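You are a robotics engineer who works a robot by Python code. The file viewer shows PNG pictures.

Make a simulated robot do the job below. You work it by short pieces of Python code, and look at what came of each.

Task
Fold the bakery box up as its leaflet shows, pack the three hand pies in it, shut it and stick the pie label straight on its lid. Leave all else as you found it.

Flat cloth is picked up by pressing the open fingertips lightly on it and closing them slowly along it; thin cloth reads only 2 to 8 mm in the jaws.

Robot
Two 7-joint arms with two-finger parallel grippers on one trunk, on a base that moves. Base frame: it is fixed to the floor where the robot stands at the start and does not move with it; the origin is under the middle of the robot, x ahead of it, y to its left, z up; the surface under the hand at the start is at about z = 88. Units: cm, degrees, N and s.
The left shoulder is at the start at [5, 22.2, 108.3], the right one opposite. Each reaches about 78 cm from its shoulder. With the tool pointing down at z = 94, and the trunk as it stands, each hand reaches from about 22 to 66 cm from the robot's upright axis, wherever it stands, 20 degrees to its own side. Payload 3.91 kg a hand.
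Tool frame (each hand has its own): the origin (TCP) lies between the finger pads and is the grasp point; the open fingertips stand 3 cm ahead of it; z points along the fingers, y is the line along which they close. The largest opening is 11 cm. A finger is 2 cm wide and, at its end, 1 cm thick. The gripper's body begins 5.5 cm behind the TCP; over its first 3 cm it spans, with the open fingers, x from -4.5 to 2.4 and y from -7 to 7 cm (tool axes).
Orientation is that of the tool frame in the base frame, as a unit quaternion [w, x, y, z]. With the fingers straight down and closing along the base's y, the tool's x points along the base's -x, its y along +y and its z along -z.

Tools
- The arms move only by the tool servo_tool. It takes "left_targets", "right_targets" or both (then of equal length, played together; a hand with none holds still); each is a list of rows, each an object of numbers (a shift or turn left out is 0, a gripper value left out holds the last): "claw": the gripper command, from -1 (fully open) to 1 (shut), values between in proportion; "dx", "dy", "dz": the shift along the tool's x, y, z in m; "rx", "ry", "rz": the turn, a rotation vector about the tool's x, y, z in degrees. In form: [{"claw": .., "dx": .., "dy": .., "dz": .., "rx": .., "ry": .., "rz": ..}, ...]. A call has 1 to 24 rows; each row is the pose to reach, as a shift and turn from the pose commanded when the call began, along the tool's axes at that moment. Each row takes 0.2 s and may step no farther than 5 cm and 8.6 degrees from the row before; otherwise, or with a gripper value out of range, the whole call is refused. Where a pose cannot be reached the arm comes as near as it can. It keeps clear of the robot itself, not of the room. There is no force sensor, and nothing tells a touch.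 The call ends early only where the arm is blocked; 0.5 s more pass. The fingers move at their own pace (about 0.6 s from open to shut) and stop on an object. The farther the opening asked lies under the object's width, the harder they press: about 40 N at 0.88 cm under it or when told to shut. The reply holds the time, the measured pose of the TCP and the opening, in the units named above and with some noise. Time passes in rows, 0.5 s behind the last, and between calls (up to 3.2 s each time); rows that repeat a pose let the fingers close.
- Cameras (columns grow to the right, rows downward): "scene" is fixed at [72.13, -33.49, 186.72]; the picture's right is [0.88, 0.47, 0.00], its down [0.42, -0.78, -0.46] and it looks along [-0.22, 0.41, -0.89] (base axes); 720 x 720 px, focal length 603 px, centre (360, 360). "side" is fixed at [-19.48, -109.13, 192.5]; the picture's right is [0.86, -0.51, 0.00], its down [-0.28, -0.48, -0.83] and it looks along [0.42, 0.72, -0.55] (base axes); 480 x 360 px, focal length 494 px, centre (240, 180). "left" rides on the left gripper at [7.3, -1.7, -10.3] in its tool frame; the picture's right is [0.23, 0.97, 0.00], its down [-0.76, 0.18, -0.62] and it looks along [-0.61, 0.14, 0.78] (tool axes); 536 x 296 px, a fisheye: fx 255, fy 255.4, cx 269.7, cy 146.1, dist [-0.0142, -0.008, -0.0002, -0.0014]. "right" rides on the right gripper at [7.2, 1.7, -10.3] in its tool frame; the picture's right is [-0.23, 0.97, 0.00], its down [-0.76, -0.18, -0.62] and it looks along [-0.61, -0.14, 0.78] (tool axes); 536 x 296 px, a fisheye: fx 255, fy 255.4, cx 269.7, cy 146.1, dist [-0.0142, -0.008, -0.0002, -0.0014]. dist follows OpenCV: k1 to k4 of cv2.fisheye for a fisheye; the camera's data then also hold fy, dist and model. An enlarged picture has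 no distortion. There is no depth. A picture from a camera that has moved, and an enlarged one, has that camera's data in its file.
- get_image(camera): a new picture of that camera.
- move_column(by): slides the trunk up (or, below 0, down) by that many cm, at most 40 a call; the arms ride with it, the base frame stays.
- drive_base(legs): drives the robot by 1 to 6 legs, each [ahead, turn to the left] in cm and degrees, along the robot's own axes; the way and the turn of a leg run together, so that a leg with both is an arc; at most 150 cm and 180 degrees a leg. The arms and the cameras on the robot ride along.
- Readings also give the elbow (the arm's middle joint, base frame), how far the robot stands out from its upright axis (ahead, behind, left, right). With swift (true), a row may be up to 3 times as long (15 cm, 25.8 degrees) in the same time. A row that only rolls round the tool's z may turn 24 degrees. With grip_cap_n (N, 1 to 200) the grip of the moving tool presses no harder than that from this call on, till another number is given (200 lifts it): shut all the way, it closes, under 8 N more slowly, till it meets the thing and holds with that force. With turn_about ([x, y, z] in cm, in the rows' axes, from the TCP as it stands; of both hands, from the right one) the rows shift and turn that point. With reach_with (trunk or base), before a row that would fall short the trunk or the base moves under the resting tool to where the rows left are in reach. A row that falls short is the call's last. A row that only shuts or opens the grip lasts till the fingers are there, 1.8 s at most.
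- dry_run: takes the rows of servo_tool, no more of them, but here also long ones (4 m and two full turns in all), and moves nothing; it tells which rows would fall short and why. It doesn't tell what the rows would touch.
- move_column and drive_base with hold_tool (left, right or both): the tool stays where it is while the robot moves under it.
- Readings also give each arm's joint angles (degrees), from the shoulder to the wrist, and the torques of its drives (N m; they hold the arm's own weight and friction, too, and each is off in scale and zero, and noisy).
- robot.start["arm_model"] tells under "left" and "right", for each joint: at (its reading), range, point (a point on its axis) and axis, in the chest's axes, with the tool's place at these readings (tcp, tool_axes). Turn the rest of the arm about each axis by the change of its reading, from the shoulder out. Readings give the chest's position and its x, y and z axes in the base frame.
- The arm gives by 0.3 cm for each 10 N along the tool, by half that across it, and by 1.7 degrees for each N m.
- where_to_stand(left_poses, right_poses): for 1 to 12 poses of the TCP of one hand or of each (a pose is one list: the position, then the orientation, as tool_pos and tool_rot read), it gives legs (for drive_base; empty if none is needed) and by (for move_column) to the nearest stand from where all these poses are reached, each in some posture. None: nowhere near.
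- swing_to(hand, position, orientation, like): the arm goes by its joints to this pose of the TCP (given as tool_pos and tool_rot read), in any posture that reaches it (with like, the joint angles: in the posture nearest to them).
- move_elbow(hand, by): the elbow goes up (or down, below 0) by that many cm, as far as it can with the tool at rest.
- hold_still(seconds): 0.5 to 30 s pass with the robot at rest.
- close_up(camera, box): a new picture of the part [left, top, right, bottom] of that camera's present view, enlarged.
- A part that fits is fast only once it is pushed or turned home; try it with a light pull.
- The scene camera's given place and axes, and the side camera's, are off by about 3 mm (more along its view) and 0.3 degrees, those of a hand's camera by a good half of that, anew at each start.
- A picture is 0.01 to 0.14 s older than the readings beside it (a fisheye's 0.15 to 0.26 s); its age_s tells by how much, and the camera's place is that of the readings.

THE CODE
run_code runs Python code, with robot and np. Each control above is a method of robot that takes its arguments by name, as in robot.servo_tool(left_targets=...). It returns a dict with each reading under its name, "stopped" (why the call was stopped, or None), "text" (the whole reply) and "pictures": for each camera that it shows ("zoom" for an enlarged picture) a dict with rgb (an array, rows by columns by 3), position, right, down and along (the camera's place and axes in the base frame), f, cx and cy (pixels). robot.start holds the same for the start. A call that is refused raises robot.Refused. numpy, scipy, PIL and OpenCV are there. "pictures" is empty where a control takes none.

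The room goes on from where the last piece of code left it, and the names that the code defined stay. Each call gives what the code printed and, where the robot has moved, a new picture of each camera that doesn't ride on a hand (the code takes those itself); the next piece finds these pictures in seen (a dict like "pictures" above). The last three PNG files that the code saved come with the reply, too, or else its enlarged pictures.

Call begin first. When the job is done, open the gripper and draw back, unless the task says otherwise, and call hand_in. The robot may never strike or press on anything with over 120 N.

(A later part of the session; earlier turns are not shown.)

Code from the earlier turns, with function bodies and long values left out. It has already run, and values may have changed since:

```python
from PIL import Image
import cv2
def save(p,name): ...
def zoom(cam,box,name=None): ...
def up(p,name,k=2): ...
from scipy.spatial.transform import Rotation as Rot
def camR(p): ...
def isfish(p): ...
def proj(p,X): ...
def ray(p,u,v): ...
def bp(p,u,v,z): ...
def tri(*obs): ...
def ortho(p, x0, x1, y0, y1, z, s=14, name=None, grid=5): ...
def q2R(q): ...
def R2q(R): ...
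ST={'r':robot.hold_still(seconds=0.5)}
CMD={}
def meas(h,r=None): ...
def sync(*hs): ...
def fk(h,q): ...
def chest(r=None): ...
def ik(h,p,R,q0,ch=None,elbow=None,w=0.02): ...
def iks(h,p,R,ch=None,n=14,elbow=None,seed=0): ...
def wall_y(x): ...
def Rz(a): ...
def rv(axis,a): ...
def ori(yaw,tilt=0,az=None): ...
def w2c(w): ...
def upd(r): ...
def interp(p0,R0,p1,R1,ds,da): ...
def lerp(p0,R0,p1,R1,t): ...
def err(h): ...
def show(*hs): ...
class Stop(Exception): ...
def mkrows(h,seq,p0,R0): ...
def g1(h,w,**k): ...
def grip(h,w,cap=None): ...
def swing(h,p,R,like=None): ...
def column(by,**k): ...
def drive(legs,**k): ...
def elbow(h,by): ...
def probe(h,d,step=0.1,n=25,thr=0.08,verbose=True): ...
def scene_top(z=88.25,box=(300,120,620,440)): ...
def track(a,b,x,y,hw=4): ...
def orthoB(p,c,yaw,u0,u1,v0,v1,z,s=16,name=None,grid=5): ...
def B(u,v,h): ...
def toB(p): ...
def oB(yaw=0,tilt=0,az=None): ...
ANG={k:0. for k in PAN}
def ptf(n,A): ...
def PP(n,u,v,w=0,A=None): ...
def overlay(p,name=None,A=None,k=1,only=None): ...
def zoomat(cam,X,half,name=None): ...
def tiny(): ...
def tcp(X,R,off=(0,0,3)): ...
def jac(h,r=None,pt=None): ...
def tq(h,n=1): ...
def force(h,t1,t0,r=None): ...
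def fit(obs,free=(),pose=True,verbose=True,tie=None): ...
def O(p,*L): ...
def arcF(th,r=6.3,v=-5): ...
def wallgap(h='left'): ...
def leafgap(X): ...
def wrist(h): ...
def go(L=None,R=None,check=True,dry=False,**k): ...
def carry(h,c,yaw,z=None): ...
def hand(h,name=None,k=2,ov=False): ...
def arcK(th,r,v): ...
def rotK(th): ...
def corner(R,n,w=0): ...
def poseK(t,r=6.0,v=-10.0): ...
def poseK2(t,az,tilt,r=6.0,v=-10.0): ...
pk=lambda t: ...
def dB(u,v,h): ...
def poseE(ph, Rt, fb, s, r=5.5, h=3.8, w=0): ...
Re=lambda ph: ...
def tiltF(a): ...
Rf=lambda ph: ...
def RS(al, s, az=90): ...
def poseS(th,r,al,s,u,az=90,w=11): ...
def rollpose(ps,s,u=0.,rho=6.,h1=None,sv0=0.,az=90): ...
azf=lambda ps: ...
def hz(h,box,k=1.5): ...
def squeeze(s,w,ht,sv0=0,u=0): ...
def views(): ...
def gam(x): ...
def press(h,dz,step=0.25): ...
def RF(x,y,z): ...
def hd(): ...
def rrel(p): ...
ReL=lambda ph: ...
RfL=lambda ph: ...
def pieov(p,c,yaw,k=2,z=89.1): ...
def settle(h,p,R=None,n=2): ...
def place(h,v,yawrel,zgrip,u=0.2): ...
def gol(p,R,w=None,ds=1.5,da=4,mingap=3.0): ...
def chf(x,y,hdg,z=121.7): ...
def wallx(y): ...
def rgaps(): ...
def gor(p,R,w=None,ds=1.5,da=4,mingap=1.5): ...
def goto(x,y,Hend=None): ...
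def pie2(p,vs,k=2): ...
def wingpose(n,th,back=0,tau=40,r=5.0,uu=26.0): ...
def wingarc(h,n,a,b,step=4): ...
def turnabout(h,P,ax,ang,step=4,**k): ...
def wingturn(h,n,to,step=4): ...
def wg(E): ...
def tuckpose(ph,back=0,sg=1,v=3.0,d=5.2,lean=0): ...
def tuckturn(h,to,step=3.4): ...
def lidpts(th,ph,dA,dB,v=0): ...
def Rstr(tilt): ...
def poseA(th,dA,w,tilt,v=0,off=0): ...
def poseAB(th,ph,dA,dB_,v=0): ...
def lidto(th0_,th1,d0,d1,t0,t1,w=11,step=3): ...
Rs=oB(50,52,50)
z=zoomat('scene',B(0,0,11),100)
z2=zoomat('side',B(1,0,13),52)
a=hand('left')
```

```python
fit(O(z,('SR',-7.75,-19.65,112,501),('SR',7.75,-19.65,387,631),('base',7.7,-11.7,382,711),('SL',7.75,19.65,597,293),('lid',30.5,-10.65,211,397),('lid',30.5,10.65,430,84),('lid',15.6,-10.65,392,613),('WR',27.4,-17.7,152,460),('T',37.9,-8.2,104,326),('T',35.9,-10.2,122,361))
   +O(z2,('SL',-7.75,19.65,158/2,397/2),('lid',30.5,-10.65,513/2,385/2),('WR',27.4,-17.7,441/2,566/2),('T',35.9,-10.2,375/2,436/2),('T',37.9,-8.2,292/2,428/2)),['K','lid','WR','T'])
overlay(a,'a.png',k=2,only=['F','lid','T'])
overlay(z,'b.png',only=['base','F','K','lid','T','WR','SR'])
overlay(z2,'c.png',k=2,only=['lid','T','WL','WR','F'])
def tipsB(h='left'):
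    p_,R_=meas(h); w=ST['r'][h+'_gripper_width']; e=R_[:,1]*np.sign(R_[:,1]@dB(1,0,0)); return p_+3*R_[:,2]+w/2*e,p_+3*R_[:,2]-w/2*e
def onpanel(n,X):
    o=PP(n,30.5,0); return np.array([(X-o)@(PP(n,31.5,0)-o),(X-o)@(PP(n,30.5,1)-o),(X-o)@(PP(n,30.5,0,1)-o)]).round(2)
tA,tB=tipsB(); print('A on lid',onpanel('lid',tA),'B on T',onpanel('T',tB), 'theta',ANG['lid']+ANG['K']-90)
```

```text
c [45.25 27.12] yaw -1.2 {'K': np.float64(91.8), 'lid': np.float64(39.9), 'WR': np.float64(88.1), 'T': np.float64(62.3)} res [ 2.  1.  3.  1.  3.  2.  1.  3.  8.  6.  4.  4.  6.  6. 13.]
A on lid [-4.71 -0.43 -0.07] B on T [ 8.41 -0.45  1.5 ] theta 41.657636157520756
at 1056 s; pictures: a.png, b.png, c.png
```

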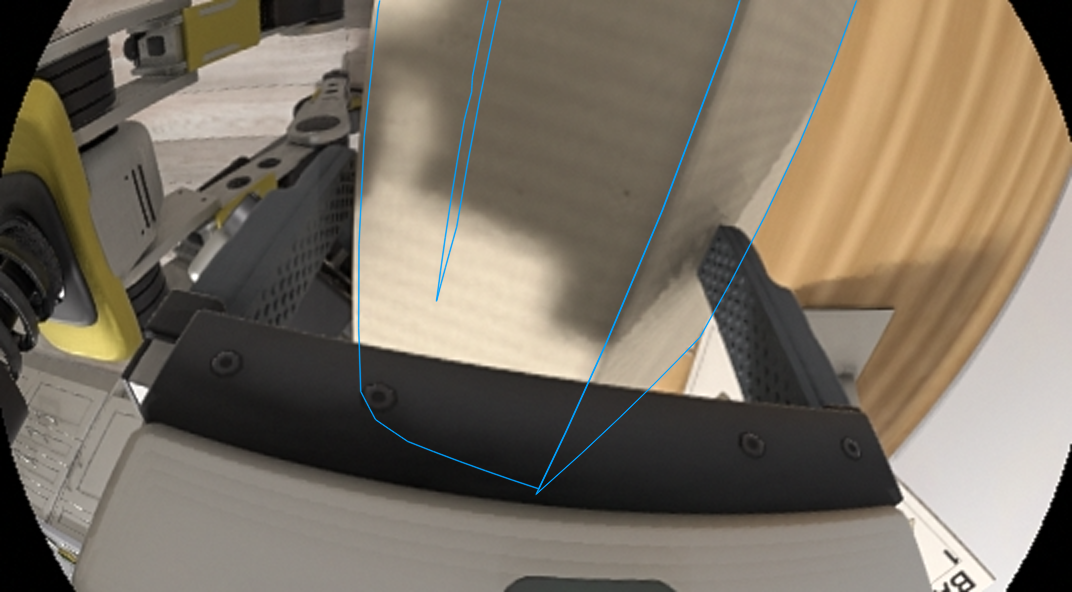

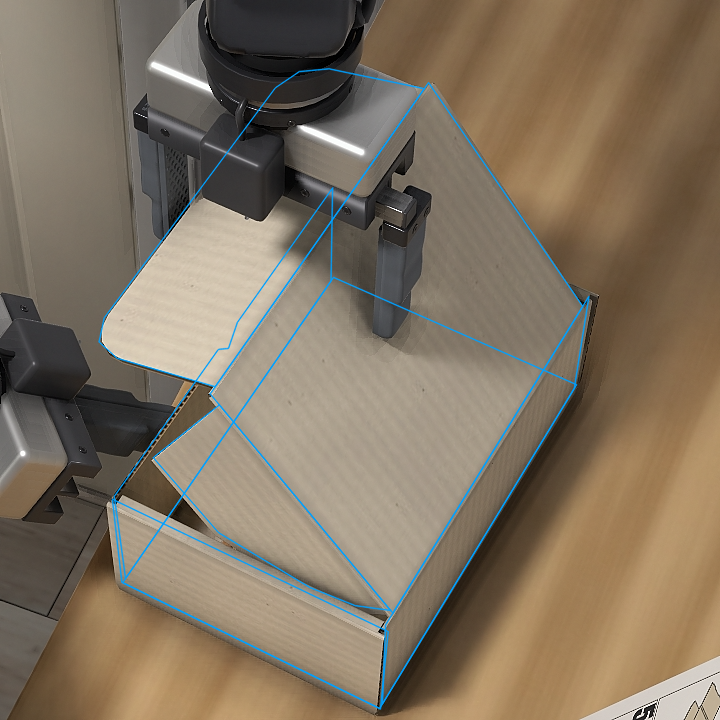

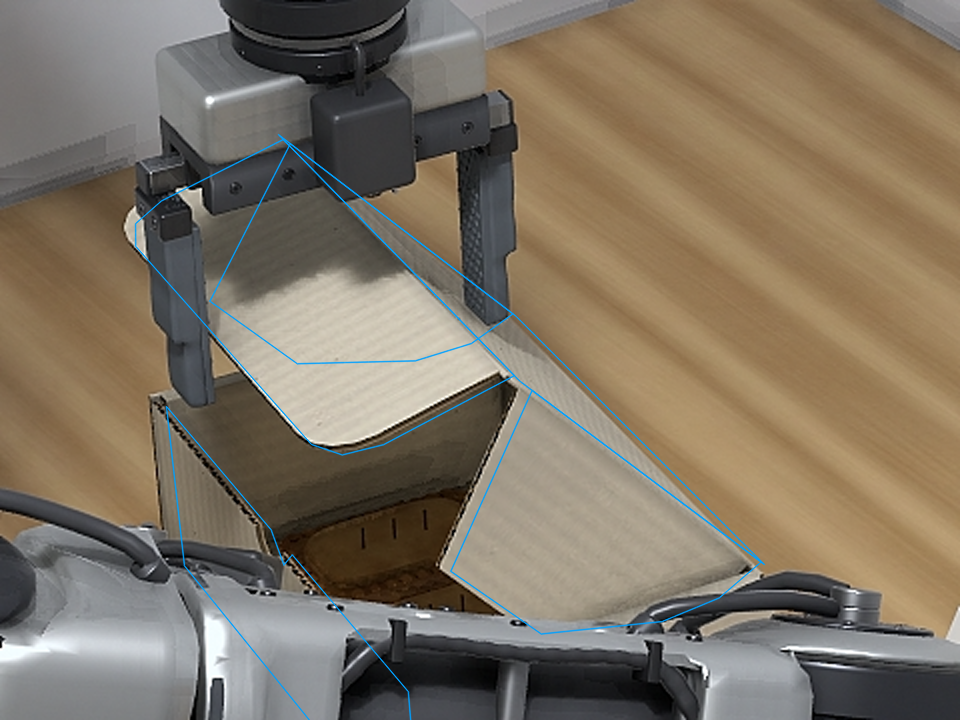

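```python
WOFF=0.08
def lidpts(th,ph,dA,dB,v=-0.3):
    A=dict(ANG); A['lid']=th+90-ANG['K']; A['T']=ph
    return PP('lid',30.5-dA,v,WOFF,A=A),PP('T',30.5+dB,v,WOFF,A=A),PP('T',37.9,v,0,A=A)
def poseA(th,dA,w,tilt,v=-0.3,off=0):
    a,_,_=lidpts(th,64,dA,5,v); R=Rstr(tilt); e=R[:,1]*np.sign(R[:,1]@dB(1,0,0))
    return a+off*dB(1,0,0)-e*w/2-3*R[:,2],R,w
def poseAB(th,ph,dA,dB_,v=-0.3):
    a,b,_=lidpts(th,ph,dA,dB_,v); c_=toB(a)-toB(b); w=np.linalg.norm(c_); tilt=np.degrees(np.arctan2(c_[2],c_[0])); R=Rstr(tilt)
    return (a+b)/2-3*R[:,2],R,w
P=poseAB(49,62,4.75,5.0); tl=np.degrees(np.arcsin(P[1][:,2]@dB(1,0,0))); print(tl,P[2])
lidto(41.7,49,4.75,4.75,0,tl,step=2); show('left')
tA,tB=tipsB(); print('A',onpanel('lid',tA),'B',onpanel('T',tB))
g1('left',[poseA(49,4.75,w,tl) for w in np.linspace(11,P[2],6)[1:]],ds=1.2); upd(robot.hold_still(seconds=0.5)); show('left')
tA,tB=tipsB(); print('A',onpanel('lid',tA),'B',onpanel('T',tB))
z=zoomat('scene',B(-2,0,11),100); overlay(z,'b.png',only=['base','F','K','lid','T','WR','SR'])
z2=zoomat('side',B(-1,0,13),52); overlay(z2,'c.png',k=2,only=['lid','T','WL','WR','F'])
a=hand('left'); overlay(a,'a.png',k=2,only=['F','lid','T'])
```

```text
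-9.10854333633094 8.275976785338782
L p [ 40.12  26.9  106.54] err [ 0.09 -0.03  0.01] ang [ 0.1 -0.3 -0.1] w 10.98 elb [ 28.  51. 130.] q [ 110   33 -108  105  112  -84  -30]
A [-4.8  -0.33 -0.02] B [ 7.25 -0.31 -1.26]
L p [ 41.46  26.9  106.3 ] err [ 0.09  0.   -0.01] ang [ 0.1 -0.  -0.1] w 8.23 elb [ 28.  50. 129.] q [ 109   31 -107  101  112  -85  -32]
A [-4.8  -0.3   0.04] B [ 4.9  -0.29  0.11]
at 1059 s; pictures: scene, side, b.png, c.png, a.png
```

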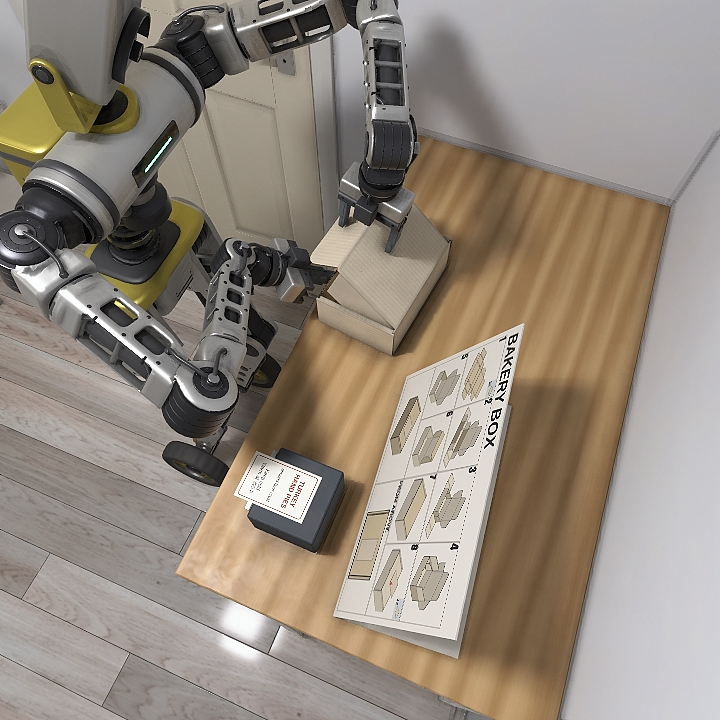

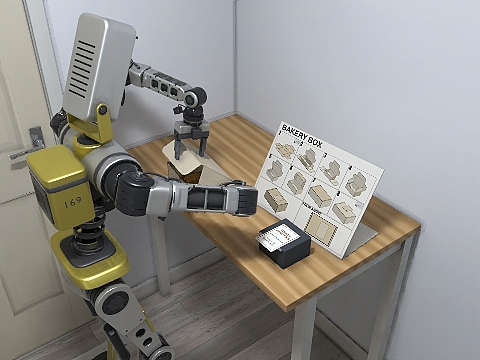

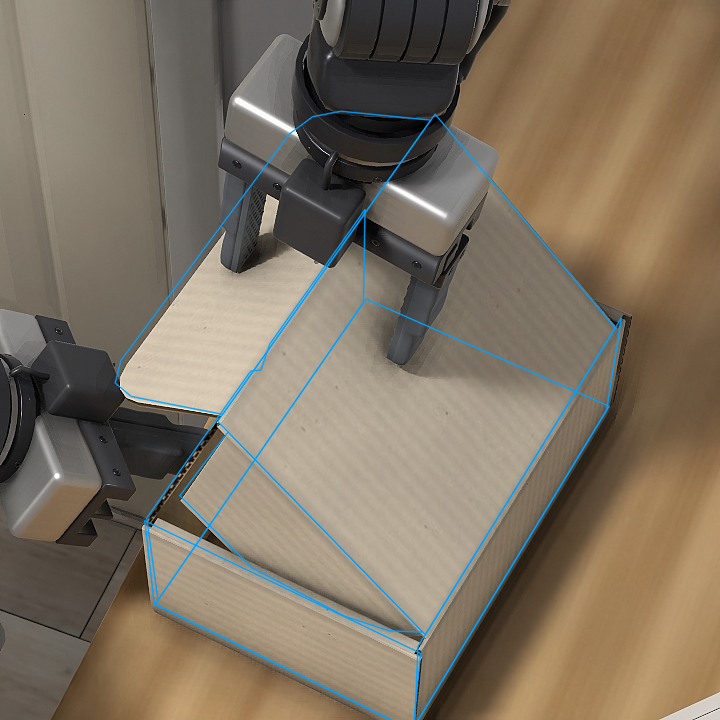

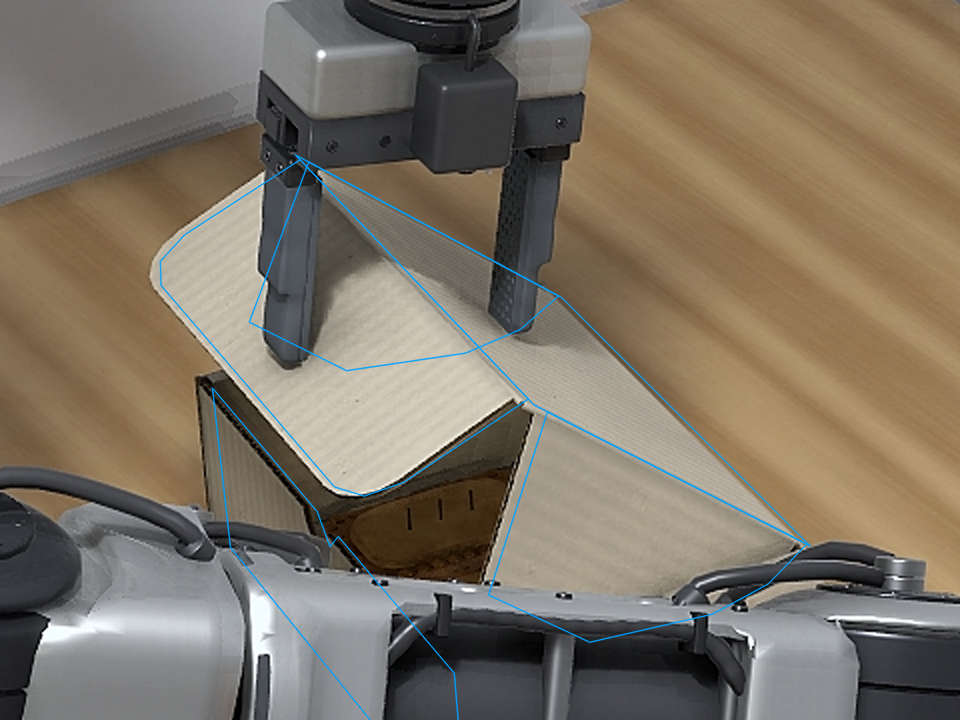

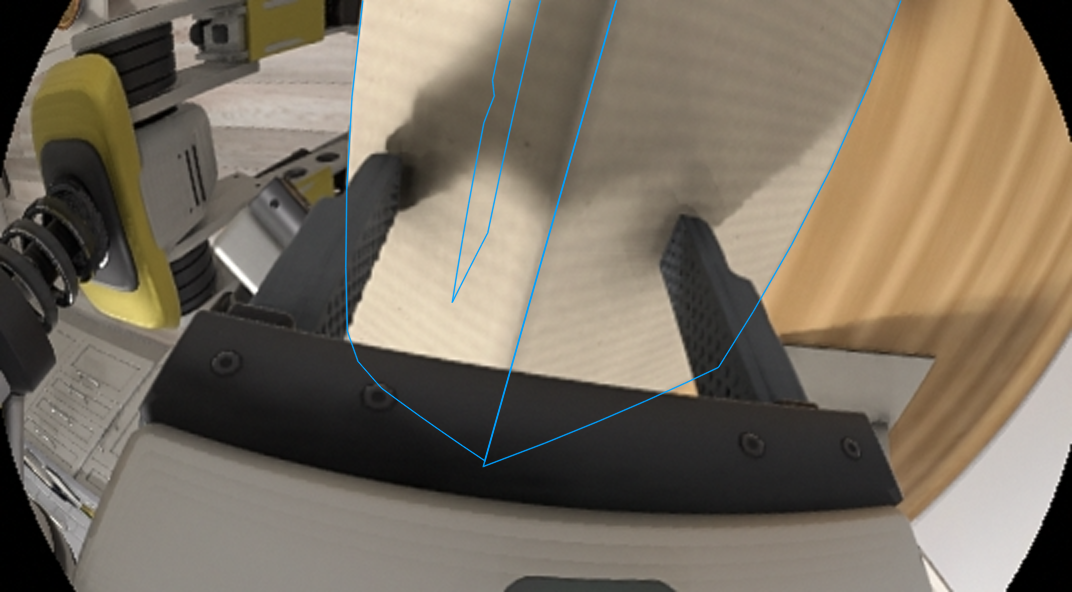

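```python
g1('right',(CMD['right'][0]+dB(-2.5,-1.5,0),None),ds=1.0); show('right')
def bend(th0_,th1,ph0,ph1,N,dA=4.75,dB_=5.0):
    g1('left',[poseAB(th0_+(th1-th0_)*k/N,ph0+(ph1-ph0)*k/N,dA,dB_) for k in range(1,N+1)],ds=1.5,da=8); ANG['lid']=th1+90-ANG['K']; ANG['T']=ph1
bend(49,54,62,100,5); show('left')
tA,tB=tipsB(); print('A',onpanel('lid',tA),'B',onpanel('T',tB), 'tip',toB(PP('T',37.9,0)))
z=zoomat('scene',B(-2,0,10),90); overlay(z,'b.png',only=['base','F','K','lid','T','WR','SR'])
z2=zoomat('side',B(-2,0,12),48); overlay(z2,'c.png',k=2,only=['lid','T','WL','WR','F'])
a=hand('left'); overlay(a,'a.png',k=2,only=['F','lid','T'])
```

```text
R p [31.98 20.17 93.53] err [ 0.03  0.13 -0.03] ang [ 0.2  0.1 -0.2] w 0.0 elb [ 37. -15. 111.] q [  70   19 -114  131    2  -73   89]
L p [ 40.55  26.59 104.03] err [-0.11 -0.32 -0.02] ang [-0.2  0.  -0. ] w 6.18 elb [ 26.  53. 130.] q [ 111   38 -112  123   84  -70  -11]
A [-4.68 -0.63  0.15] B [ 5.07 -0.63 -0.02] tip [-7.84 -0.   10.  ]
at 1061 s; pictures: scene, side, b.png, c.png, a.png
```

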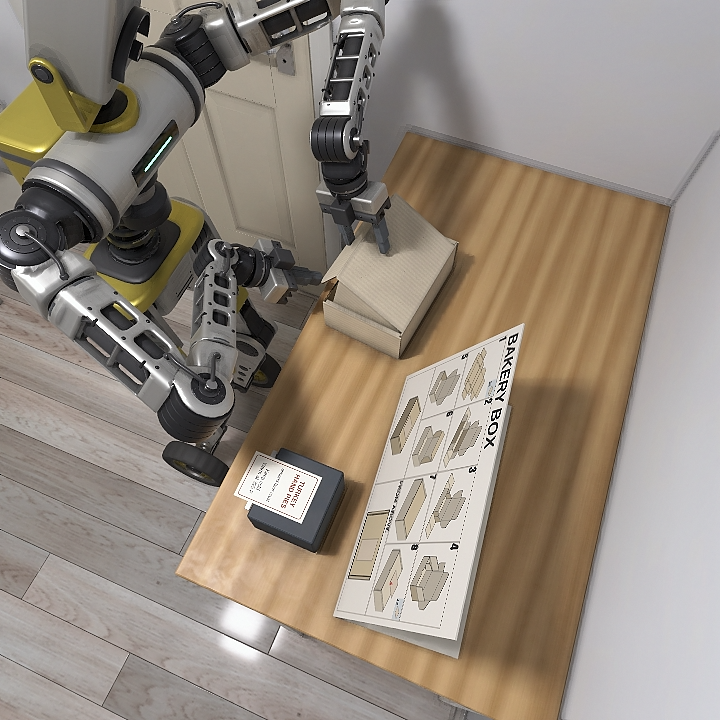

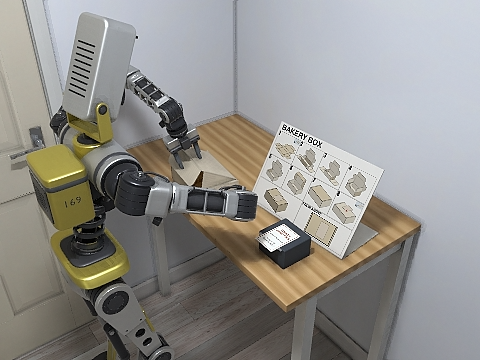

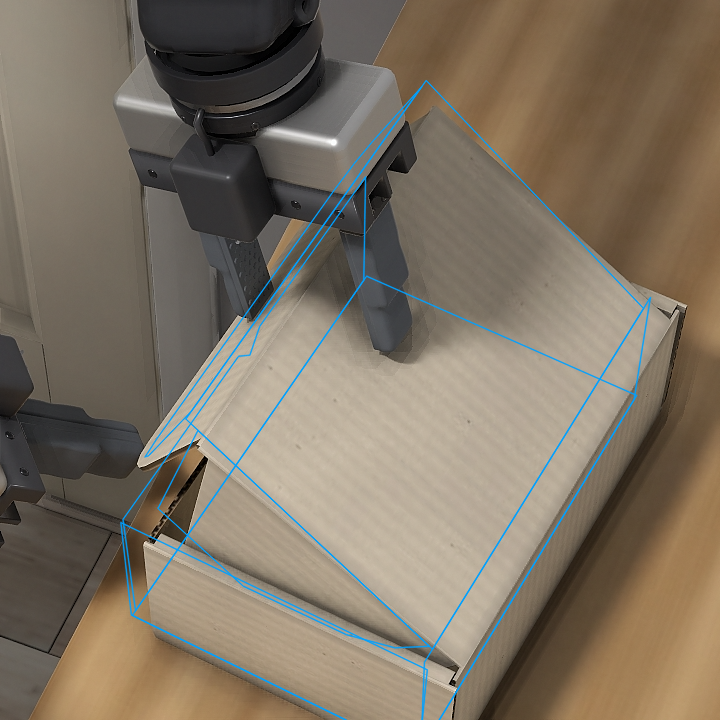

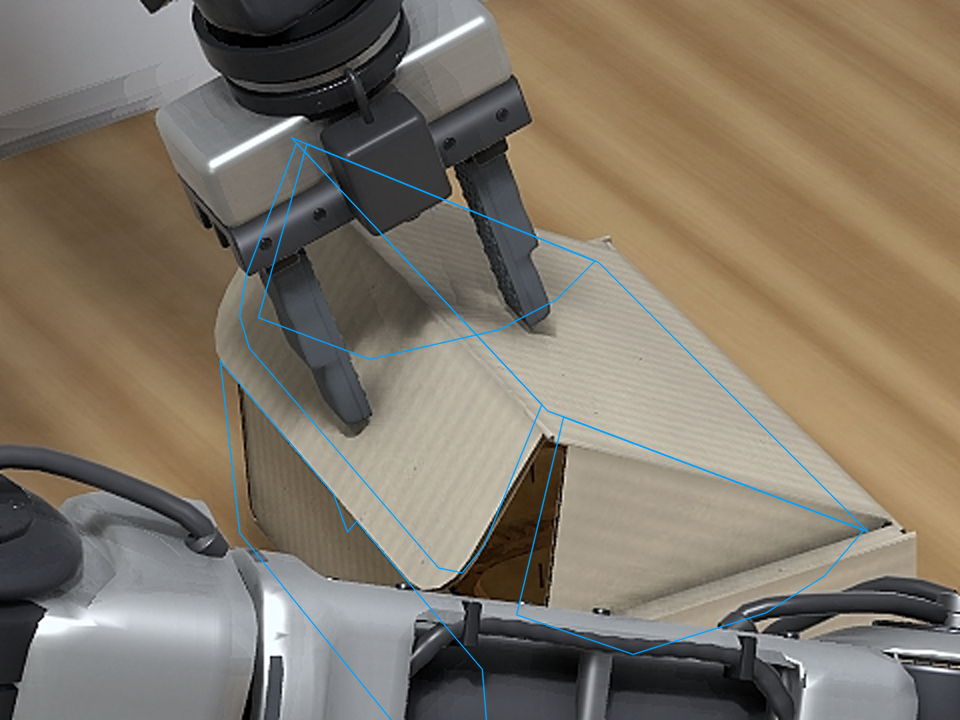

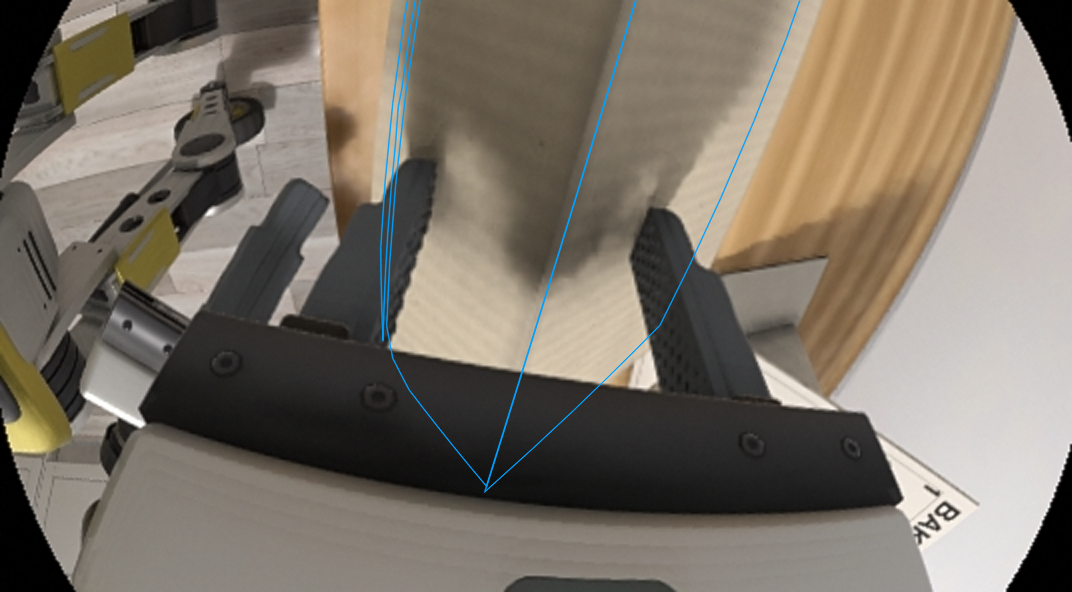

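```python
upd(robot.hold_still(seconds=0.5))
z=zoomat('scene',B(0,0,8),90,'b.png')
z2=zoomat('side',B(0,0,10),48); Image.fromarray(cv2.resize(np.asarray(z2['rgb']).astype(np.uint8),None,fx=2,fy=2,interpolation=cv2.INTER_CUBIC)).save('c.png')
b=hand('right','a.png')
```

```text
at 1062 s; pictures: scene, side, b.png, c.png, a.png
```

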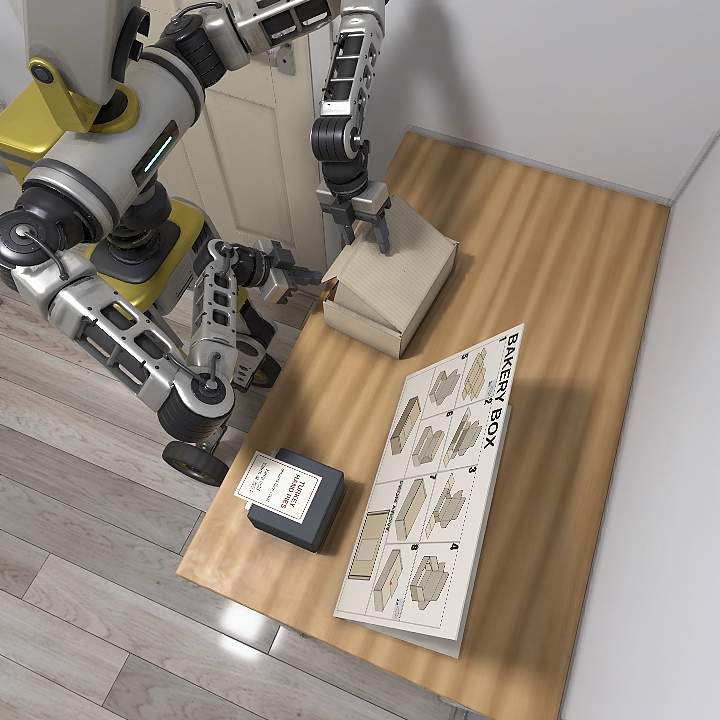

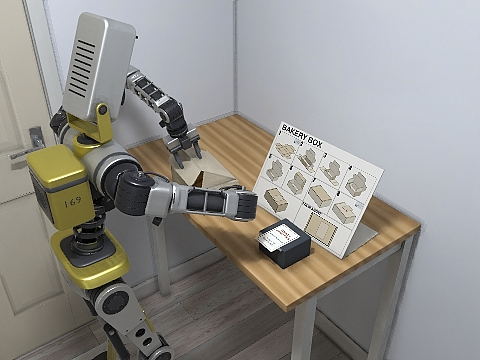

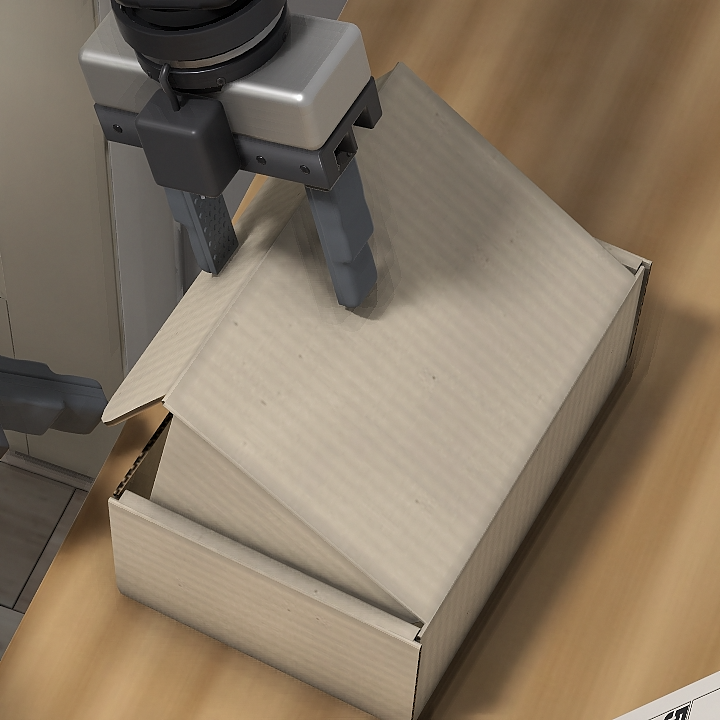

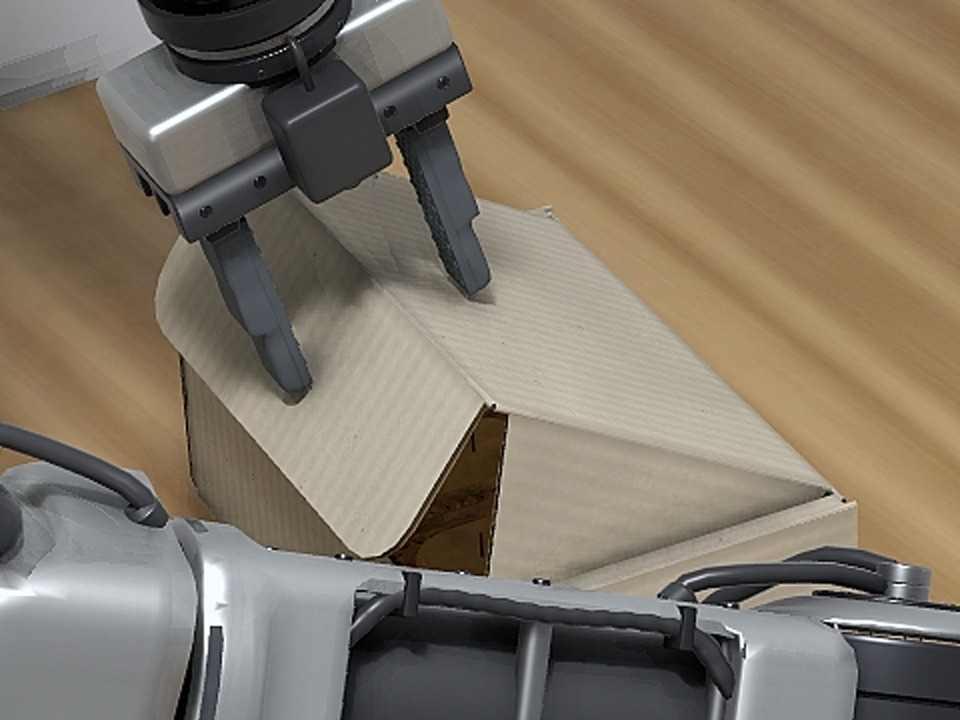

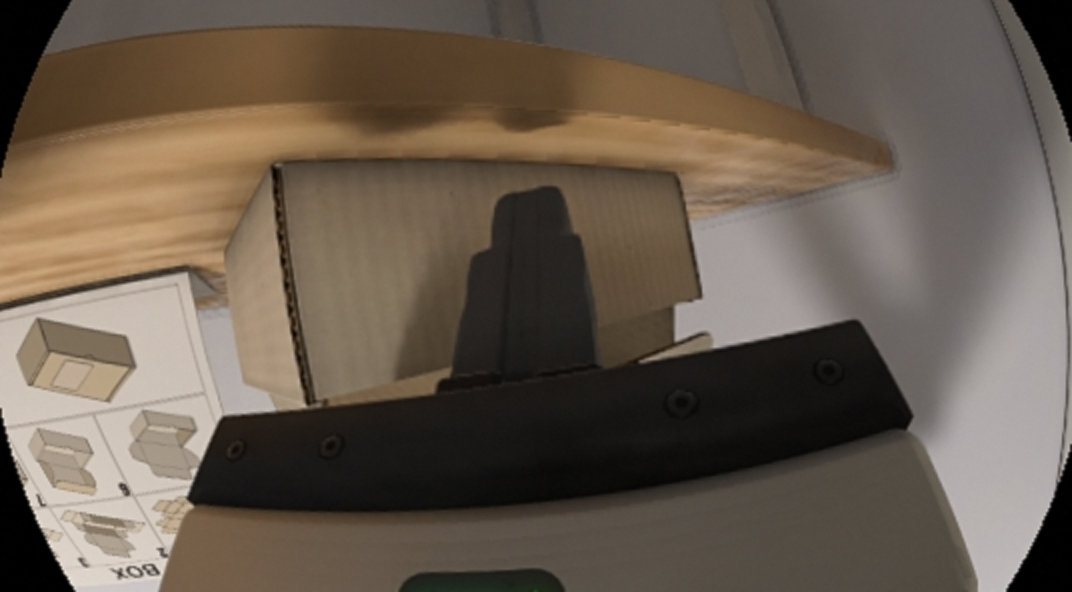

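```python
fit(O(z,('SR',-7.75,-19.65,113,496),('SR',7.75,-19.65,419,642),('SL',7.75,19.65,649,262),('base',7.7,11.7,632,362),('lid',30.5,-10.65,168,406),('lid',30.5,10.65,399,63),('lid',15.6,-10.65,424,623),('T',35.9,-10.2,118,421))
   +O(z2,('SR',7.75,-19.65,855/2,503/2),('SL',7.75,19.65,549/2,208/2),('lid',30.5,-10.65,500/2,410/2),('T',35.9,-10.2,405/2,530/2),('T',37.9,-8.2,345/2,545/2)),['K','lid','T'])
tA,tB=tipsB(); print('A',onpanel('lid',tA),'B',onpanel('T',tB), 'tip',toB(PP('T',37.9,0)),'theta',ANG['lid']+ANG['K']-90)
overlay(z,'b.png',only=['base','F','K','lid','T','WR','SR']); overlay(b,'a.png',k=2,only=['F','SR','T'])
def handpts(p,R,w=6):
    return np.array([p+R@np.array(x) for x in [(0,w/2+1,3),(0,-w/2-1,3),(-4.5,0,-5.5),(-4.5,0,-8.5),(2.4,5.8,-5.5),(2.4,-5.8,-5.5),(-2.4,5.8,-5.5),(-2.4,-5.8,-5.5),(2.4,5.8,-10),(2.4,-5.8,-10),(9,1.7,-9),(9,1.7,-12),(9,3.2,-10),(9,0,-10)]])
for rob in [(2,11.35,5.8),(5,11.65,5.8)]:
  for nm,R_,tp in [('y90',oB(90,22,90),B(7.95+4,-2.5,3.5)),('y180',oB(180,22,90),B(8.95,-2.5,3.5)),('y-90',oB(-90,15,90),B(7.95+4,-2.5,3.5))]:
    p_=tcp(tp,R_); q,e,E=ik('right',p_,R_,[95,25,-95,50,120,-80,{'y90':-50,'y180':-140,'y-90':130}[nm]],chf(*rob))
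    print(rob,nm,q.round(0),round(e,2),E.round(0),'leaf',round(min(leafgap(x) for x in handpts(p_,R_)),1),round(leafgap(p_-19*R_[:,2])-5.5,1))
```

```text
c [46.64 27.11] yaw -1.2 {'K': np.float64(90.6), 'lid': np.float64(59.6), 'T': np.float64(81.0)} res [ 5.  3.  1.  6.  6.  3.  6. 11.  5.  8.  4.  6.  9.]
A [-3.39 -0.58 -0.36] B [ 4.14 -0.57 -0.3 ] tip [-9.94 -0.    9.54] theta 60.18616123036546
(2, 11.35, 5.8) y90 [  83.   -4. -101.   39.  111.  -62.  -46.] 0.0 [ 38.  -4. 118.] leaf 3.3 5.1
(2, 11.35, 5.8) y180 [  85.    2. -103.   54.  107.  -58. -126.] 0.0 [ 39.  -6. 119.] leaf 2.5 7.7
(2, 11.35, 5.8) y-90 [  84.  -11. -104.   29.  110.  -68.  133.] 0.0 [ 37.   0. 118.] leaf 5.9 6.0
(5, 11.65, 5.8) y90 [  85.    3. -103.   55.  107.  -58.  -36.] 0.0 [ 42.  -6. 119.] leaf 3.3 5.1
(5, 11.65, 5.8) y180 [  86.    6. -104.   66.  103.  -56. -118.] 0.0 [ 42.  -8. 119.] leaf 2.5 7.7
(5, 11.65, 5.8) y-90 [  87.   -3. -105.   48.  106.  -64.  145.] 0.0 [ 41.  -4. 119.] leaf 5.9 6.0
at 1062 s; pictures: b.png, a.png
```

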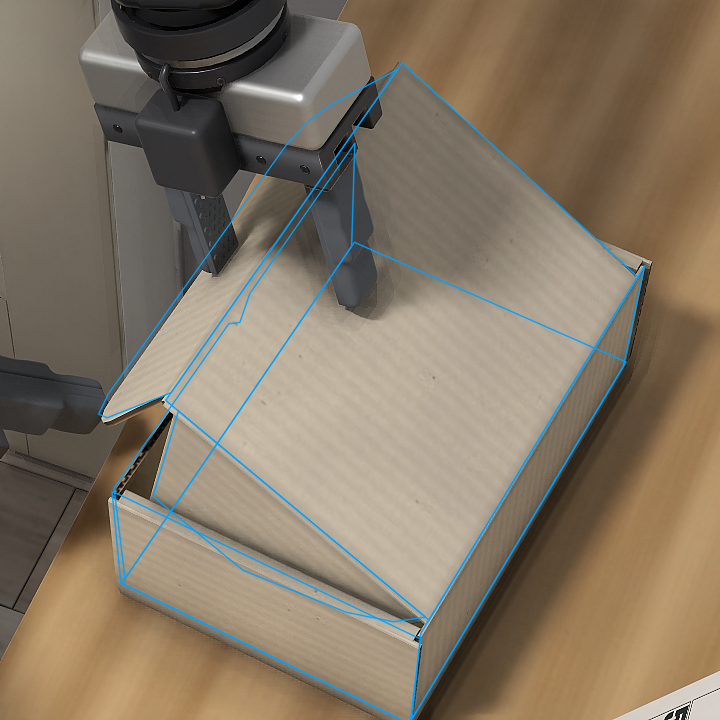

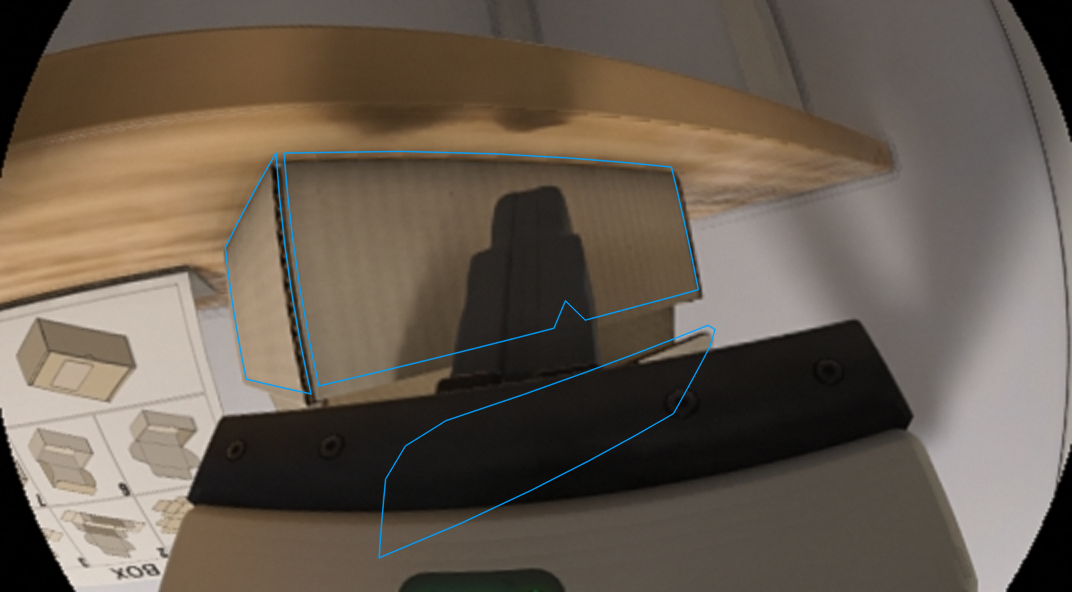

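```python
Rb=oB(90,22,90); pb=tcp(B(7.95+4+0.9,-2.5,3.5),Rb)
W=[(B(-13.5,-14,8),oB(50,42,50),0),(B(-7,-22,12),oB(50,22,55),3),(B(2,-21,16),oB(80,20,85),6),(B(10.5,-14,16.5),Rb,6),(pb+[0,0,9],Rb,6)]
g1('right',W+[(pb,Rb)],dry=True)
def leafhand(): 
    p,R=meas('right'); return round(min(leafgap(x) for x in handpts(p,R)),1),round(leafgap(p-19*R[:,2])-5.5,1)
for w in W:
    g1('right',w,ds=2,da=6); print(leafhand(),end=' ')
settle('right',pb+[0,0,9],n=1); show()
b=hand('right'); overlay(b,'a.png',k=2,only=['K','lid','SR'])
```

```text
dry: every row is in reach
(20.4, 34.4) (17.6, 29.8) (11.5, 21.6) (3.3, 12.8) (5.1, 8.6) L p [ 40.67  26.7  104.16] err [ 0.01 -0.21  0.11] ang [-0.2  0.2 -0. ] w 6.18 elb [ 26.  53. 130.] q [ 112   38 -112  123   84  -70  -12]
R p [ 59.19  23.12 103.38] err [-0.2   0.09  0.05] ang [ 0.1 -0.   0. ] w 6.0 elb [ 39.  -4. 123.] q [  93   -1 -100   43  114  -69  -43]
at 1070 s; pictures: scene, side, a.png
```

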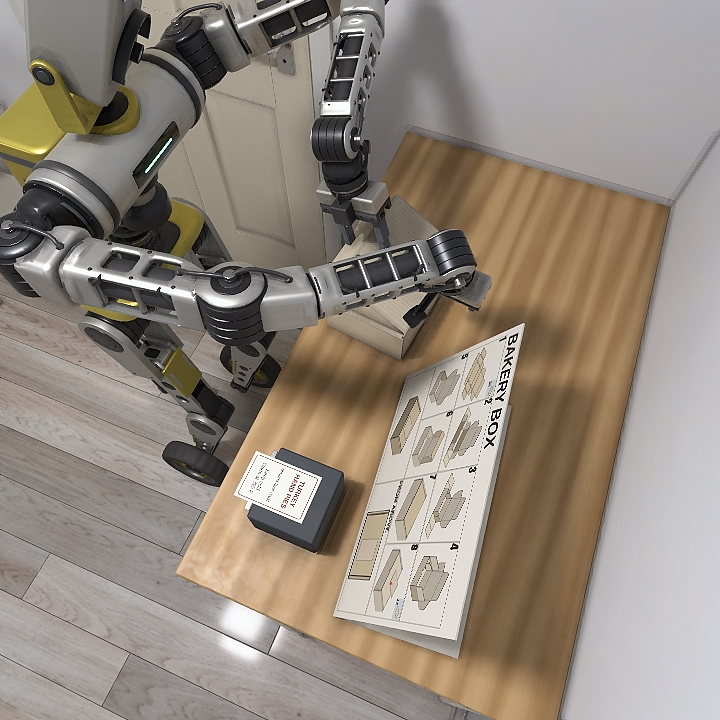

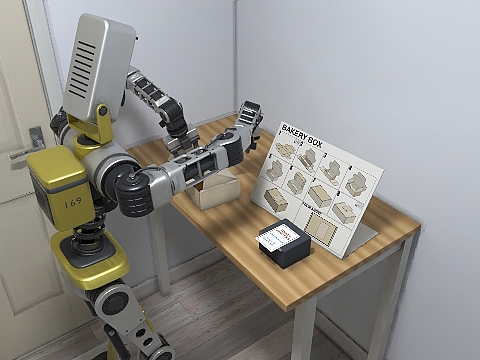

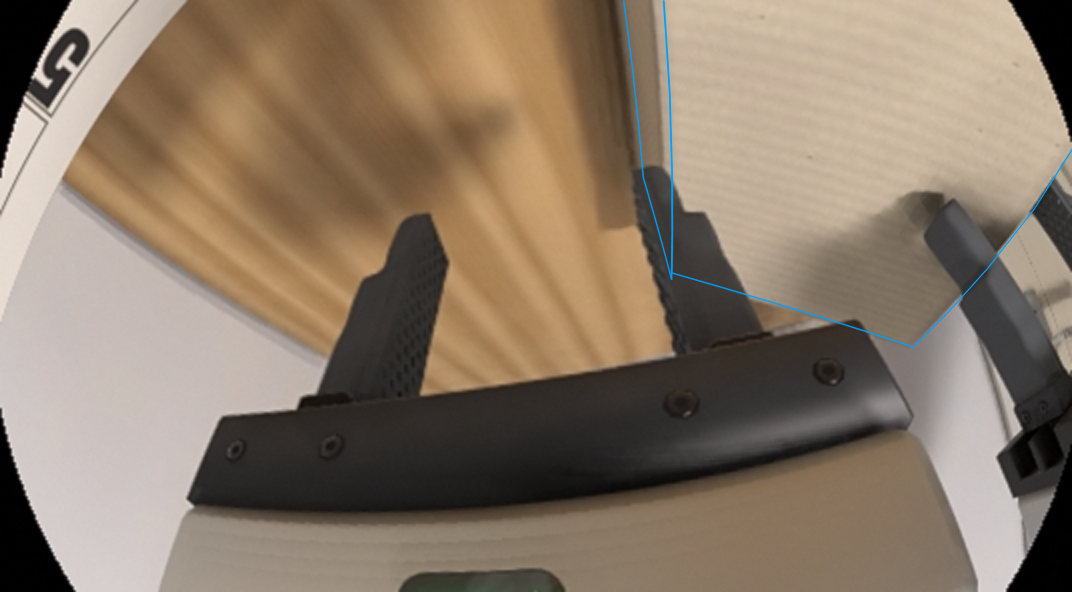

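```python
g1('right',(CMD['right'][0]-[0,0,5],None),ds=1.2); print(leafhand()); show('right')
g1('right',(CMD['right'][0]-[0,0,4],None),ds=1.0); print(leafhand()); show('right')
upd(robot.hold_still(seconds=0.5))
b=hand('right'); overlay(b,'a.png',k=2,only=['K','lid','SR'])
z=zoomat('scene',B(2,0,8),100,'b.png')
z2=zoomat('side',B(0,0,10),48); overlay(z2,'c.png',k=2,only=['lid','T','F','SR'])
```

```text
(3.4, 6.1)
R p [59.39 23.27 98.27] err [ 0.    0.24 -0.06] ang [ 0.1 -0.   0. ] w 6.0 elb [ 39.  -4. 120.] q [  87   -2 -100   40  111  -65  -45]
(3.1, 4.2)
R p [59.37 23.28 94.25] err [-0.02  0.25 -0.08] ang [ 0.1 -0.   0. ] w 6.0 elb [ 38.  -3. 118.] q [  82   -5 -101   35  111  -62  -49]
at 1074 s; pictures: scene, side, a.png, b.png, c.png
```

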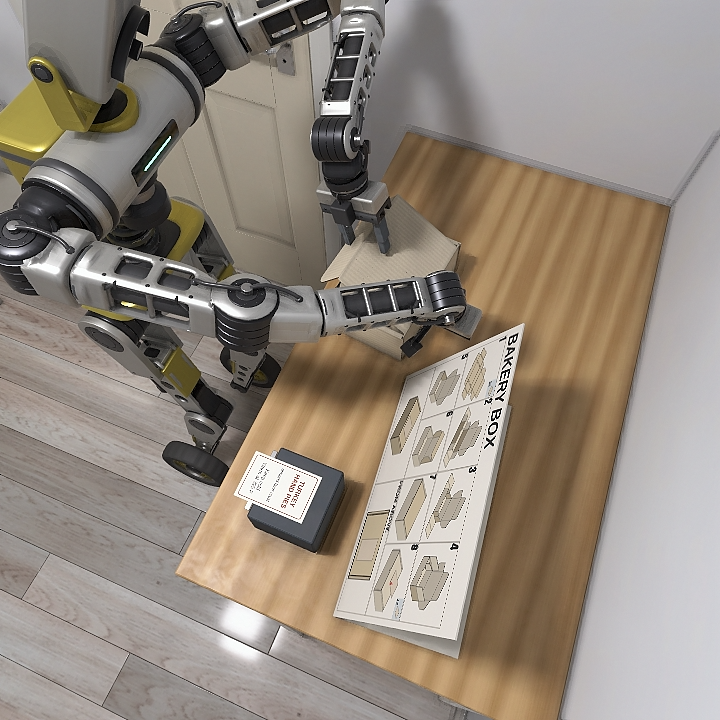

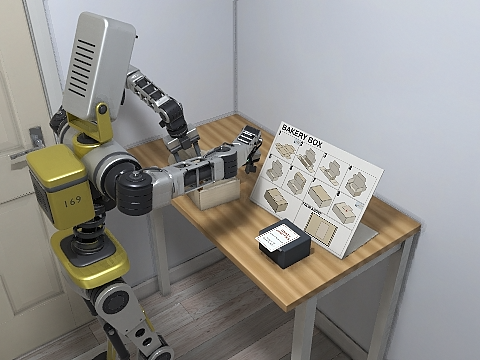

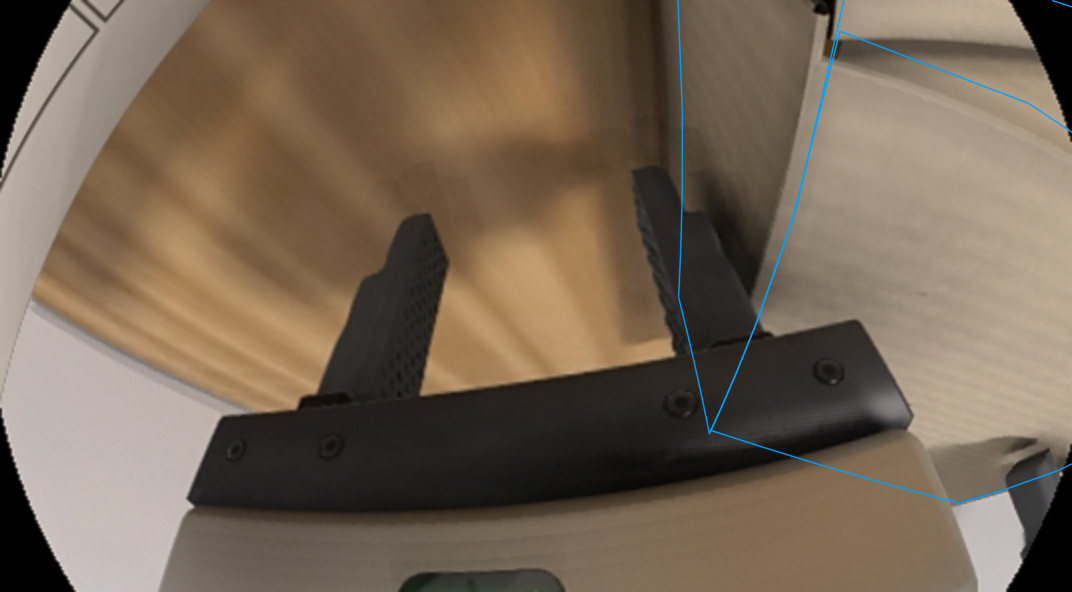

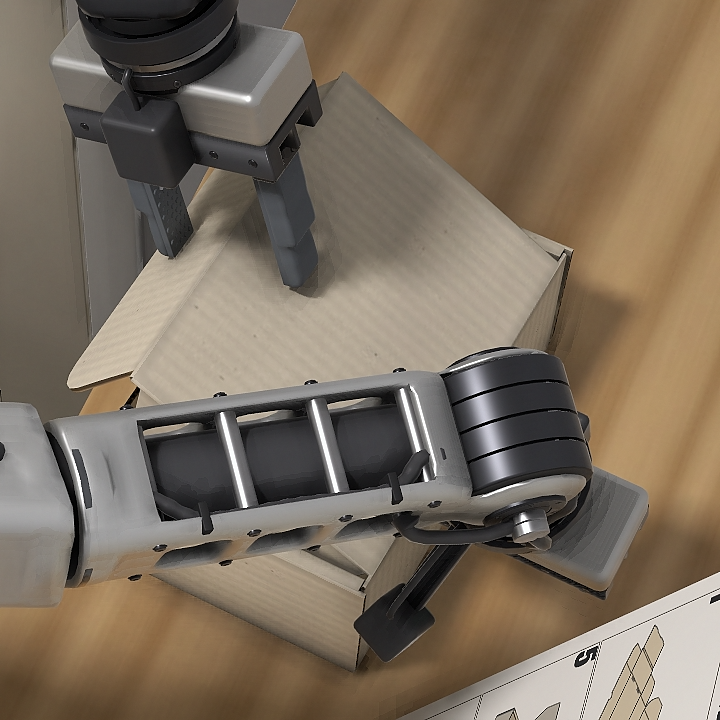

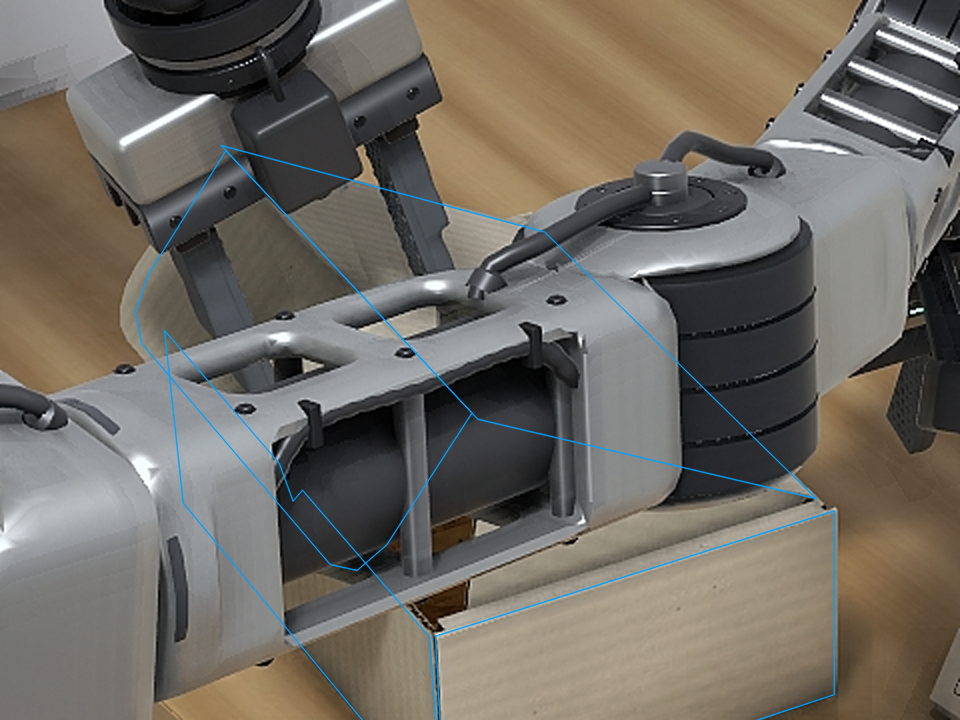

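```python
g1('right',(CMD['right'][0]+dB(-0.15,0,0),None),ds=0.3)
WOFF=-0.25
P0=poseAB(60.2,81,3.4,4.14); print(P0[0]-CMD['left'][0],P0[2],np.degrees(Rot.from_matrix(P0[1]@CMD['left'][1].T).as_rotvec()))
N=5; W=[poseAB(60.2+(52-60.2)*k/N,81+(60-81)*k/N,3.4+1.2*k/N,4.14+0.66*k/N) for k in range(1,N+1)]
print([round(w[2],2) for w in W])
g1('left',W,ds=1.5,da=8); ANG['lid']=52+90-ANG['K']; ANG['T']=62
upd(robot.hold_still(seconds=0.5)); show()
tA,tB=tipsB(); print('A',onpanel('lid',tA),'B',onpanel('T',tB))
z=zoomat('scene',B(0,0,10),100); overlay(z,'b.png',only=['base','F','K','lid','T','SR'])
a=hand('left'); overlay(a,'a.png',k=2,only=['F','lid','T'])
```

```text
[0.02 0.02 0.08] 6.077217603124489 [0.01 0.55 0.05]
[np.float64(6.52), np.float64(6.98), np.float64(7.44), np.float64(7.92), np.float64(8.39)]
L p [ 42.53  26.84 106.17] err [ 0.02 -0.06  0.02] ang [-0.2 -0.  -0.1] w 8.41 elb [ 29.  50. 129.] q [ 108   31 -107  100  110  -84  -33]
R p [59.29 23.27 94.17] err [ 0.05  0.24 -0.16] ang [ 0.1 -0.   0. ] w 6.0 elb [ 38.  -3. 118.] q [  83   -4 -101   36  110  -62  -48]
A [-4.61 -0.38 -0.28] B [ 4.77 -0.36 -0.43]
at 1076 s; pictures: scene, side, b.png, a.png
```

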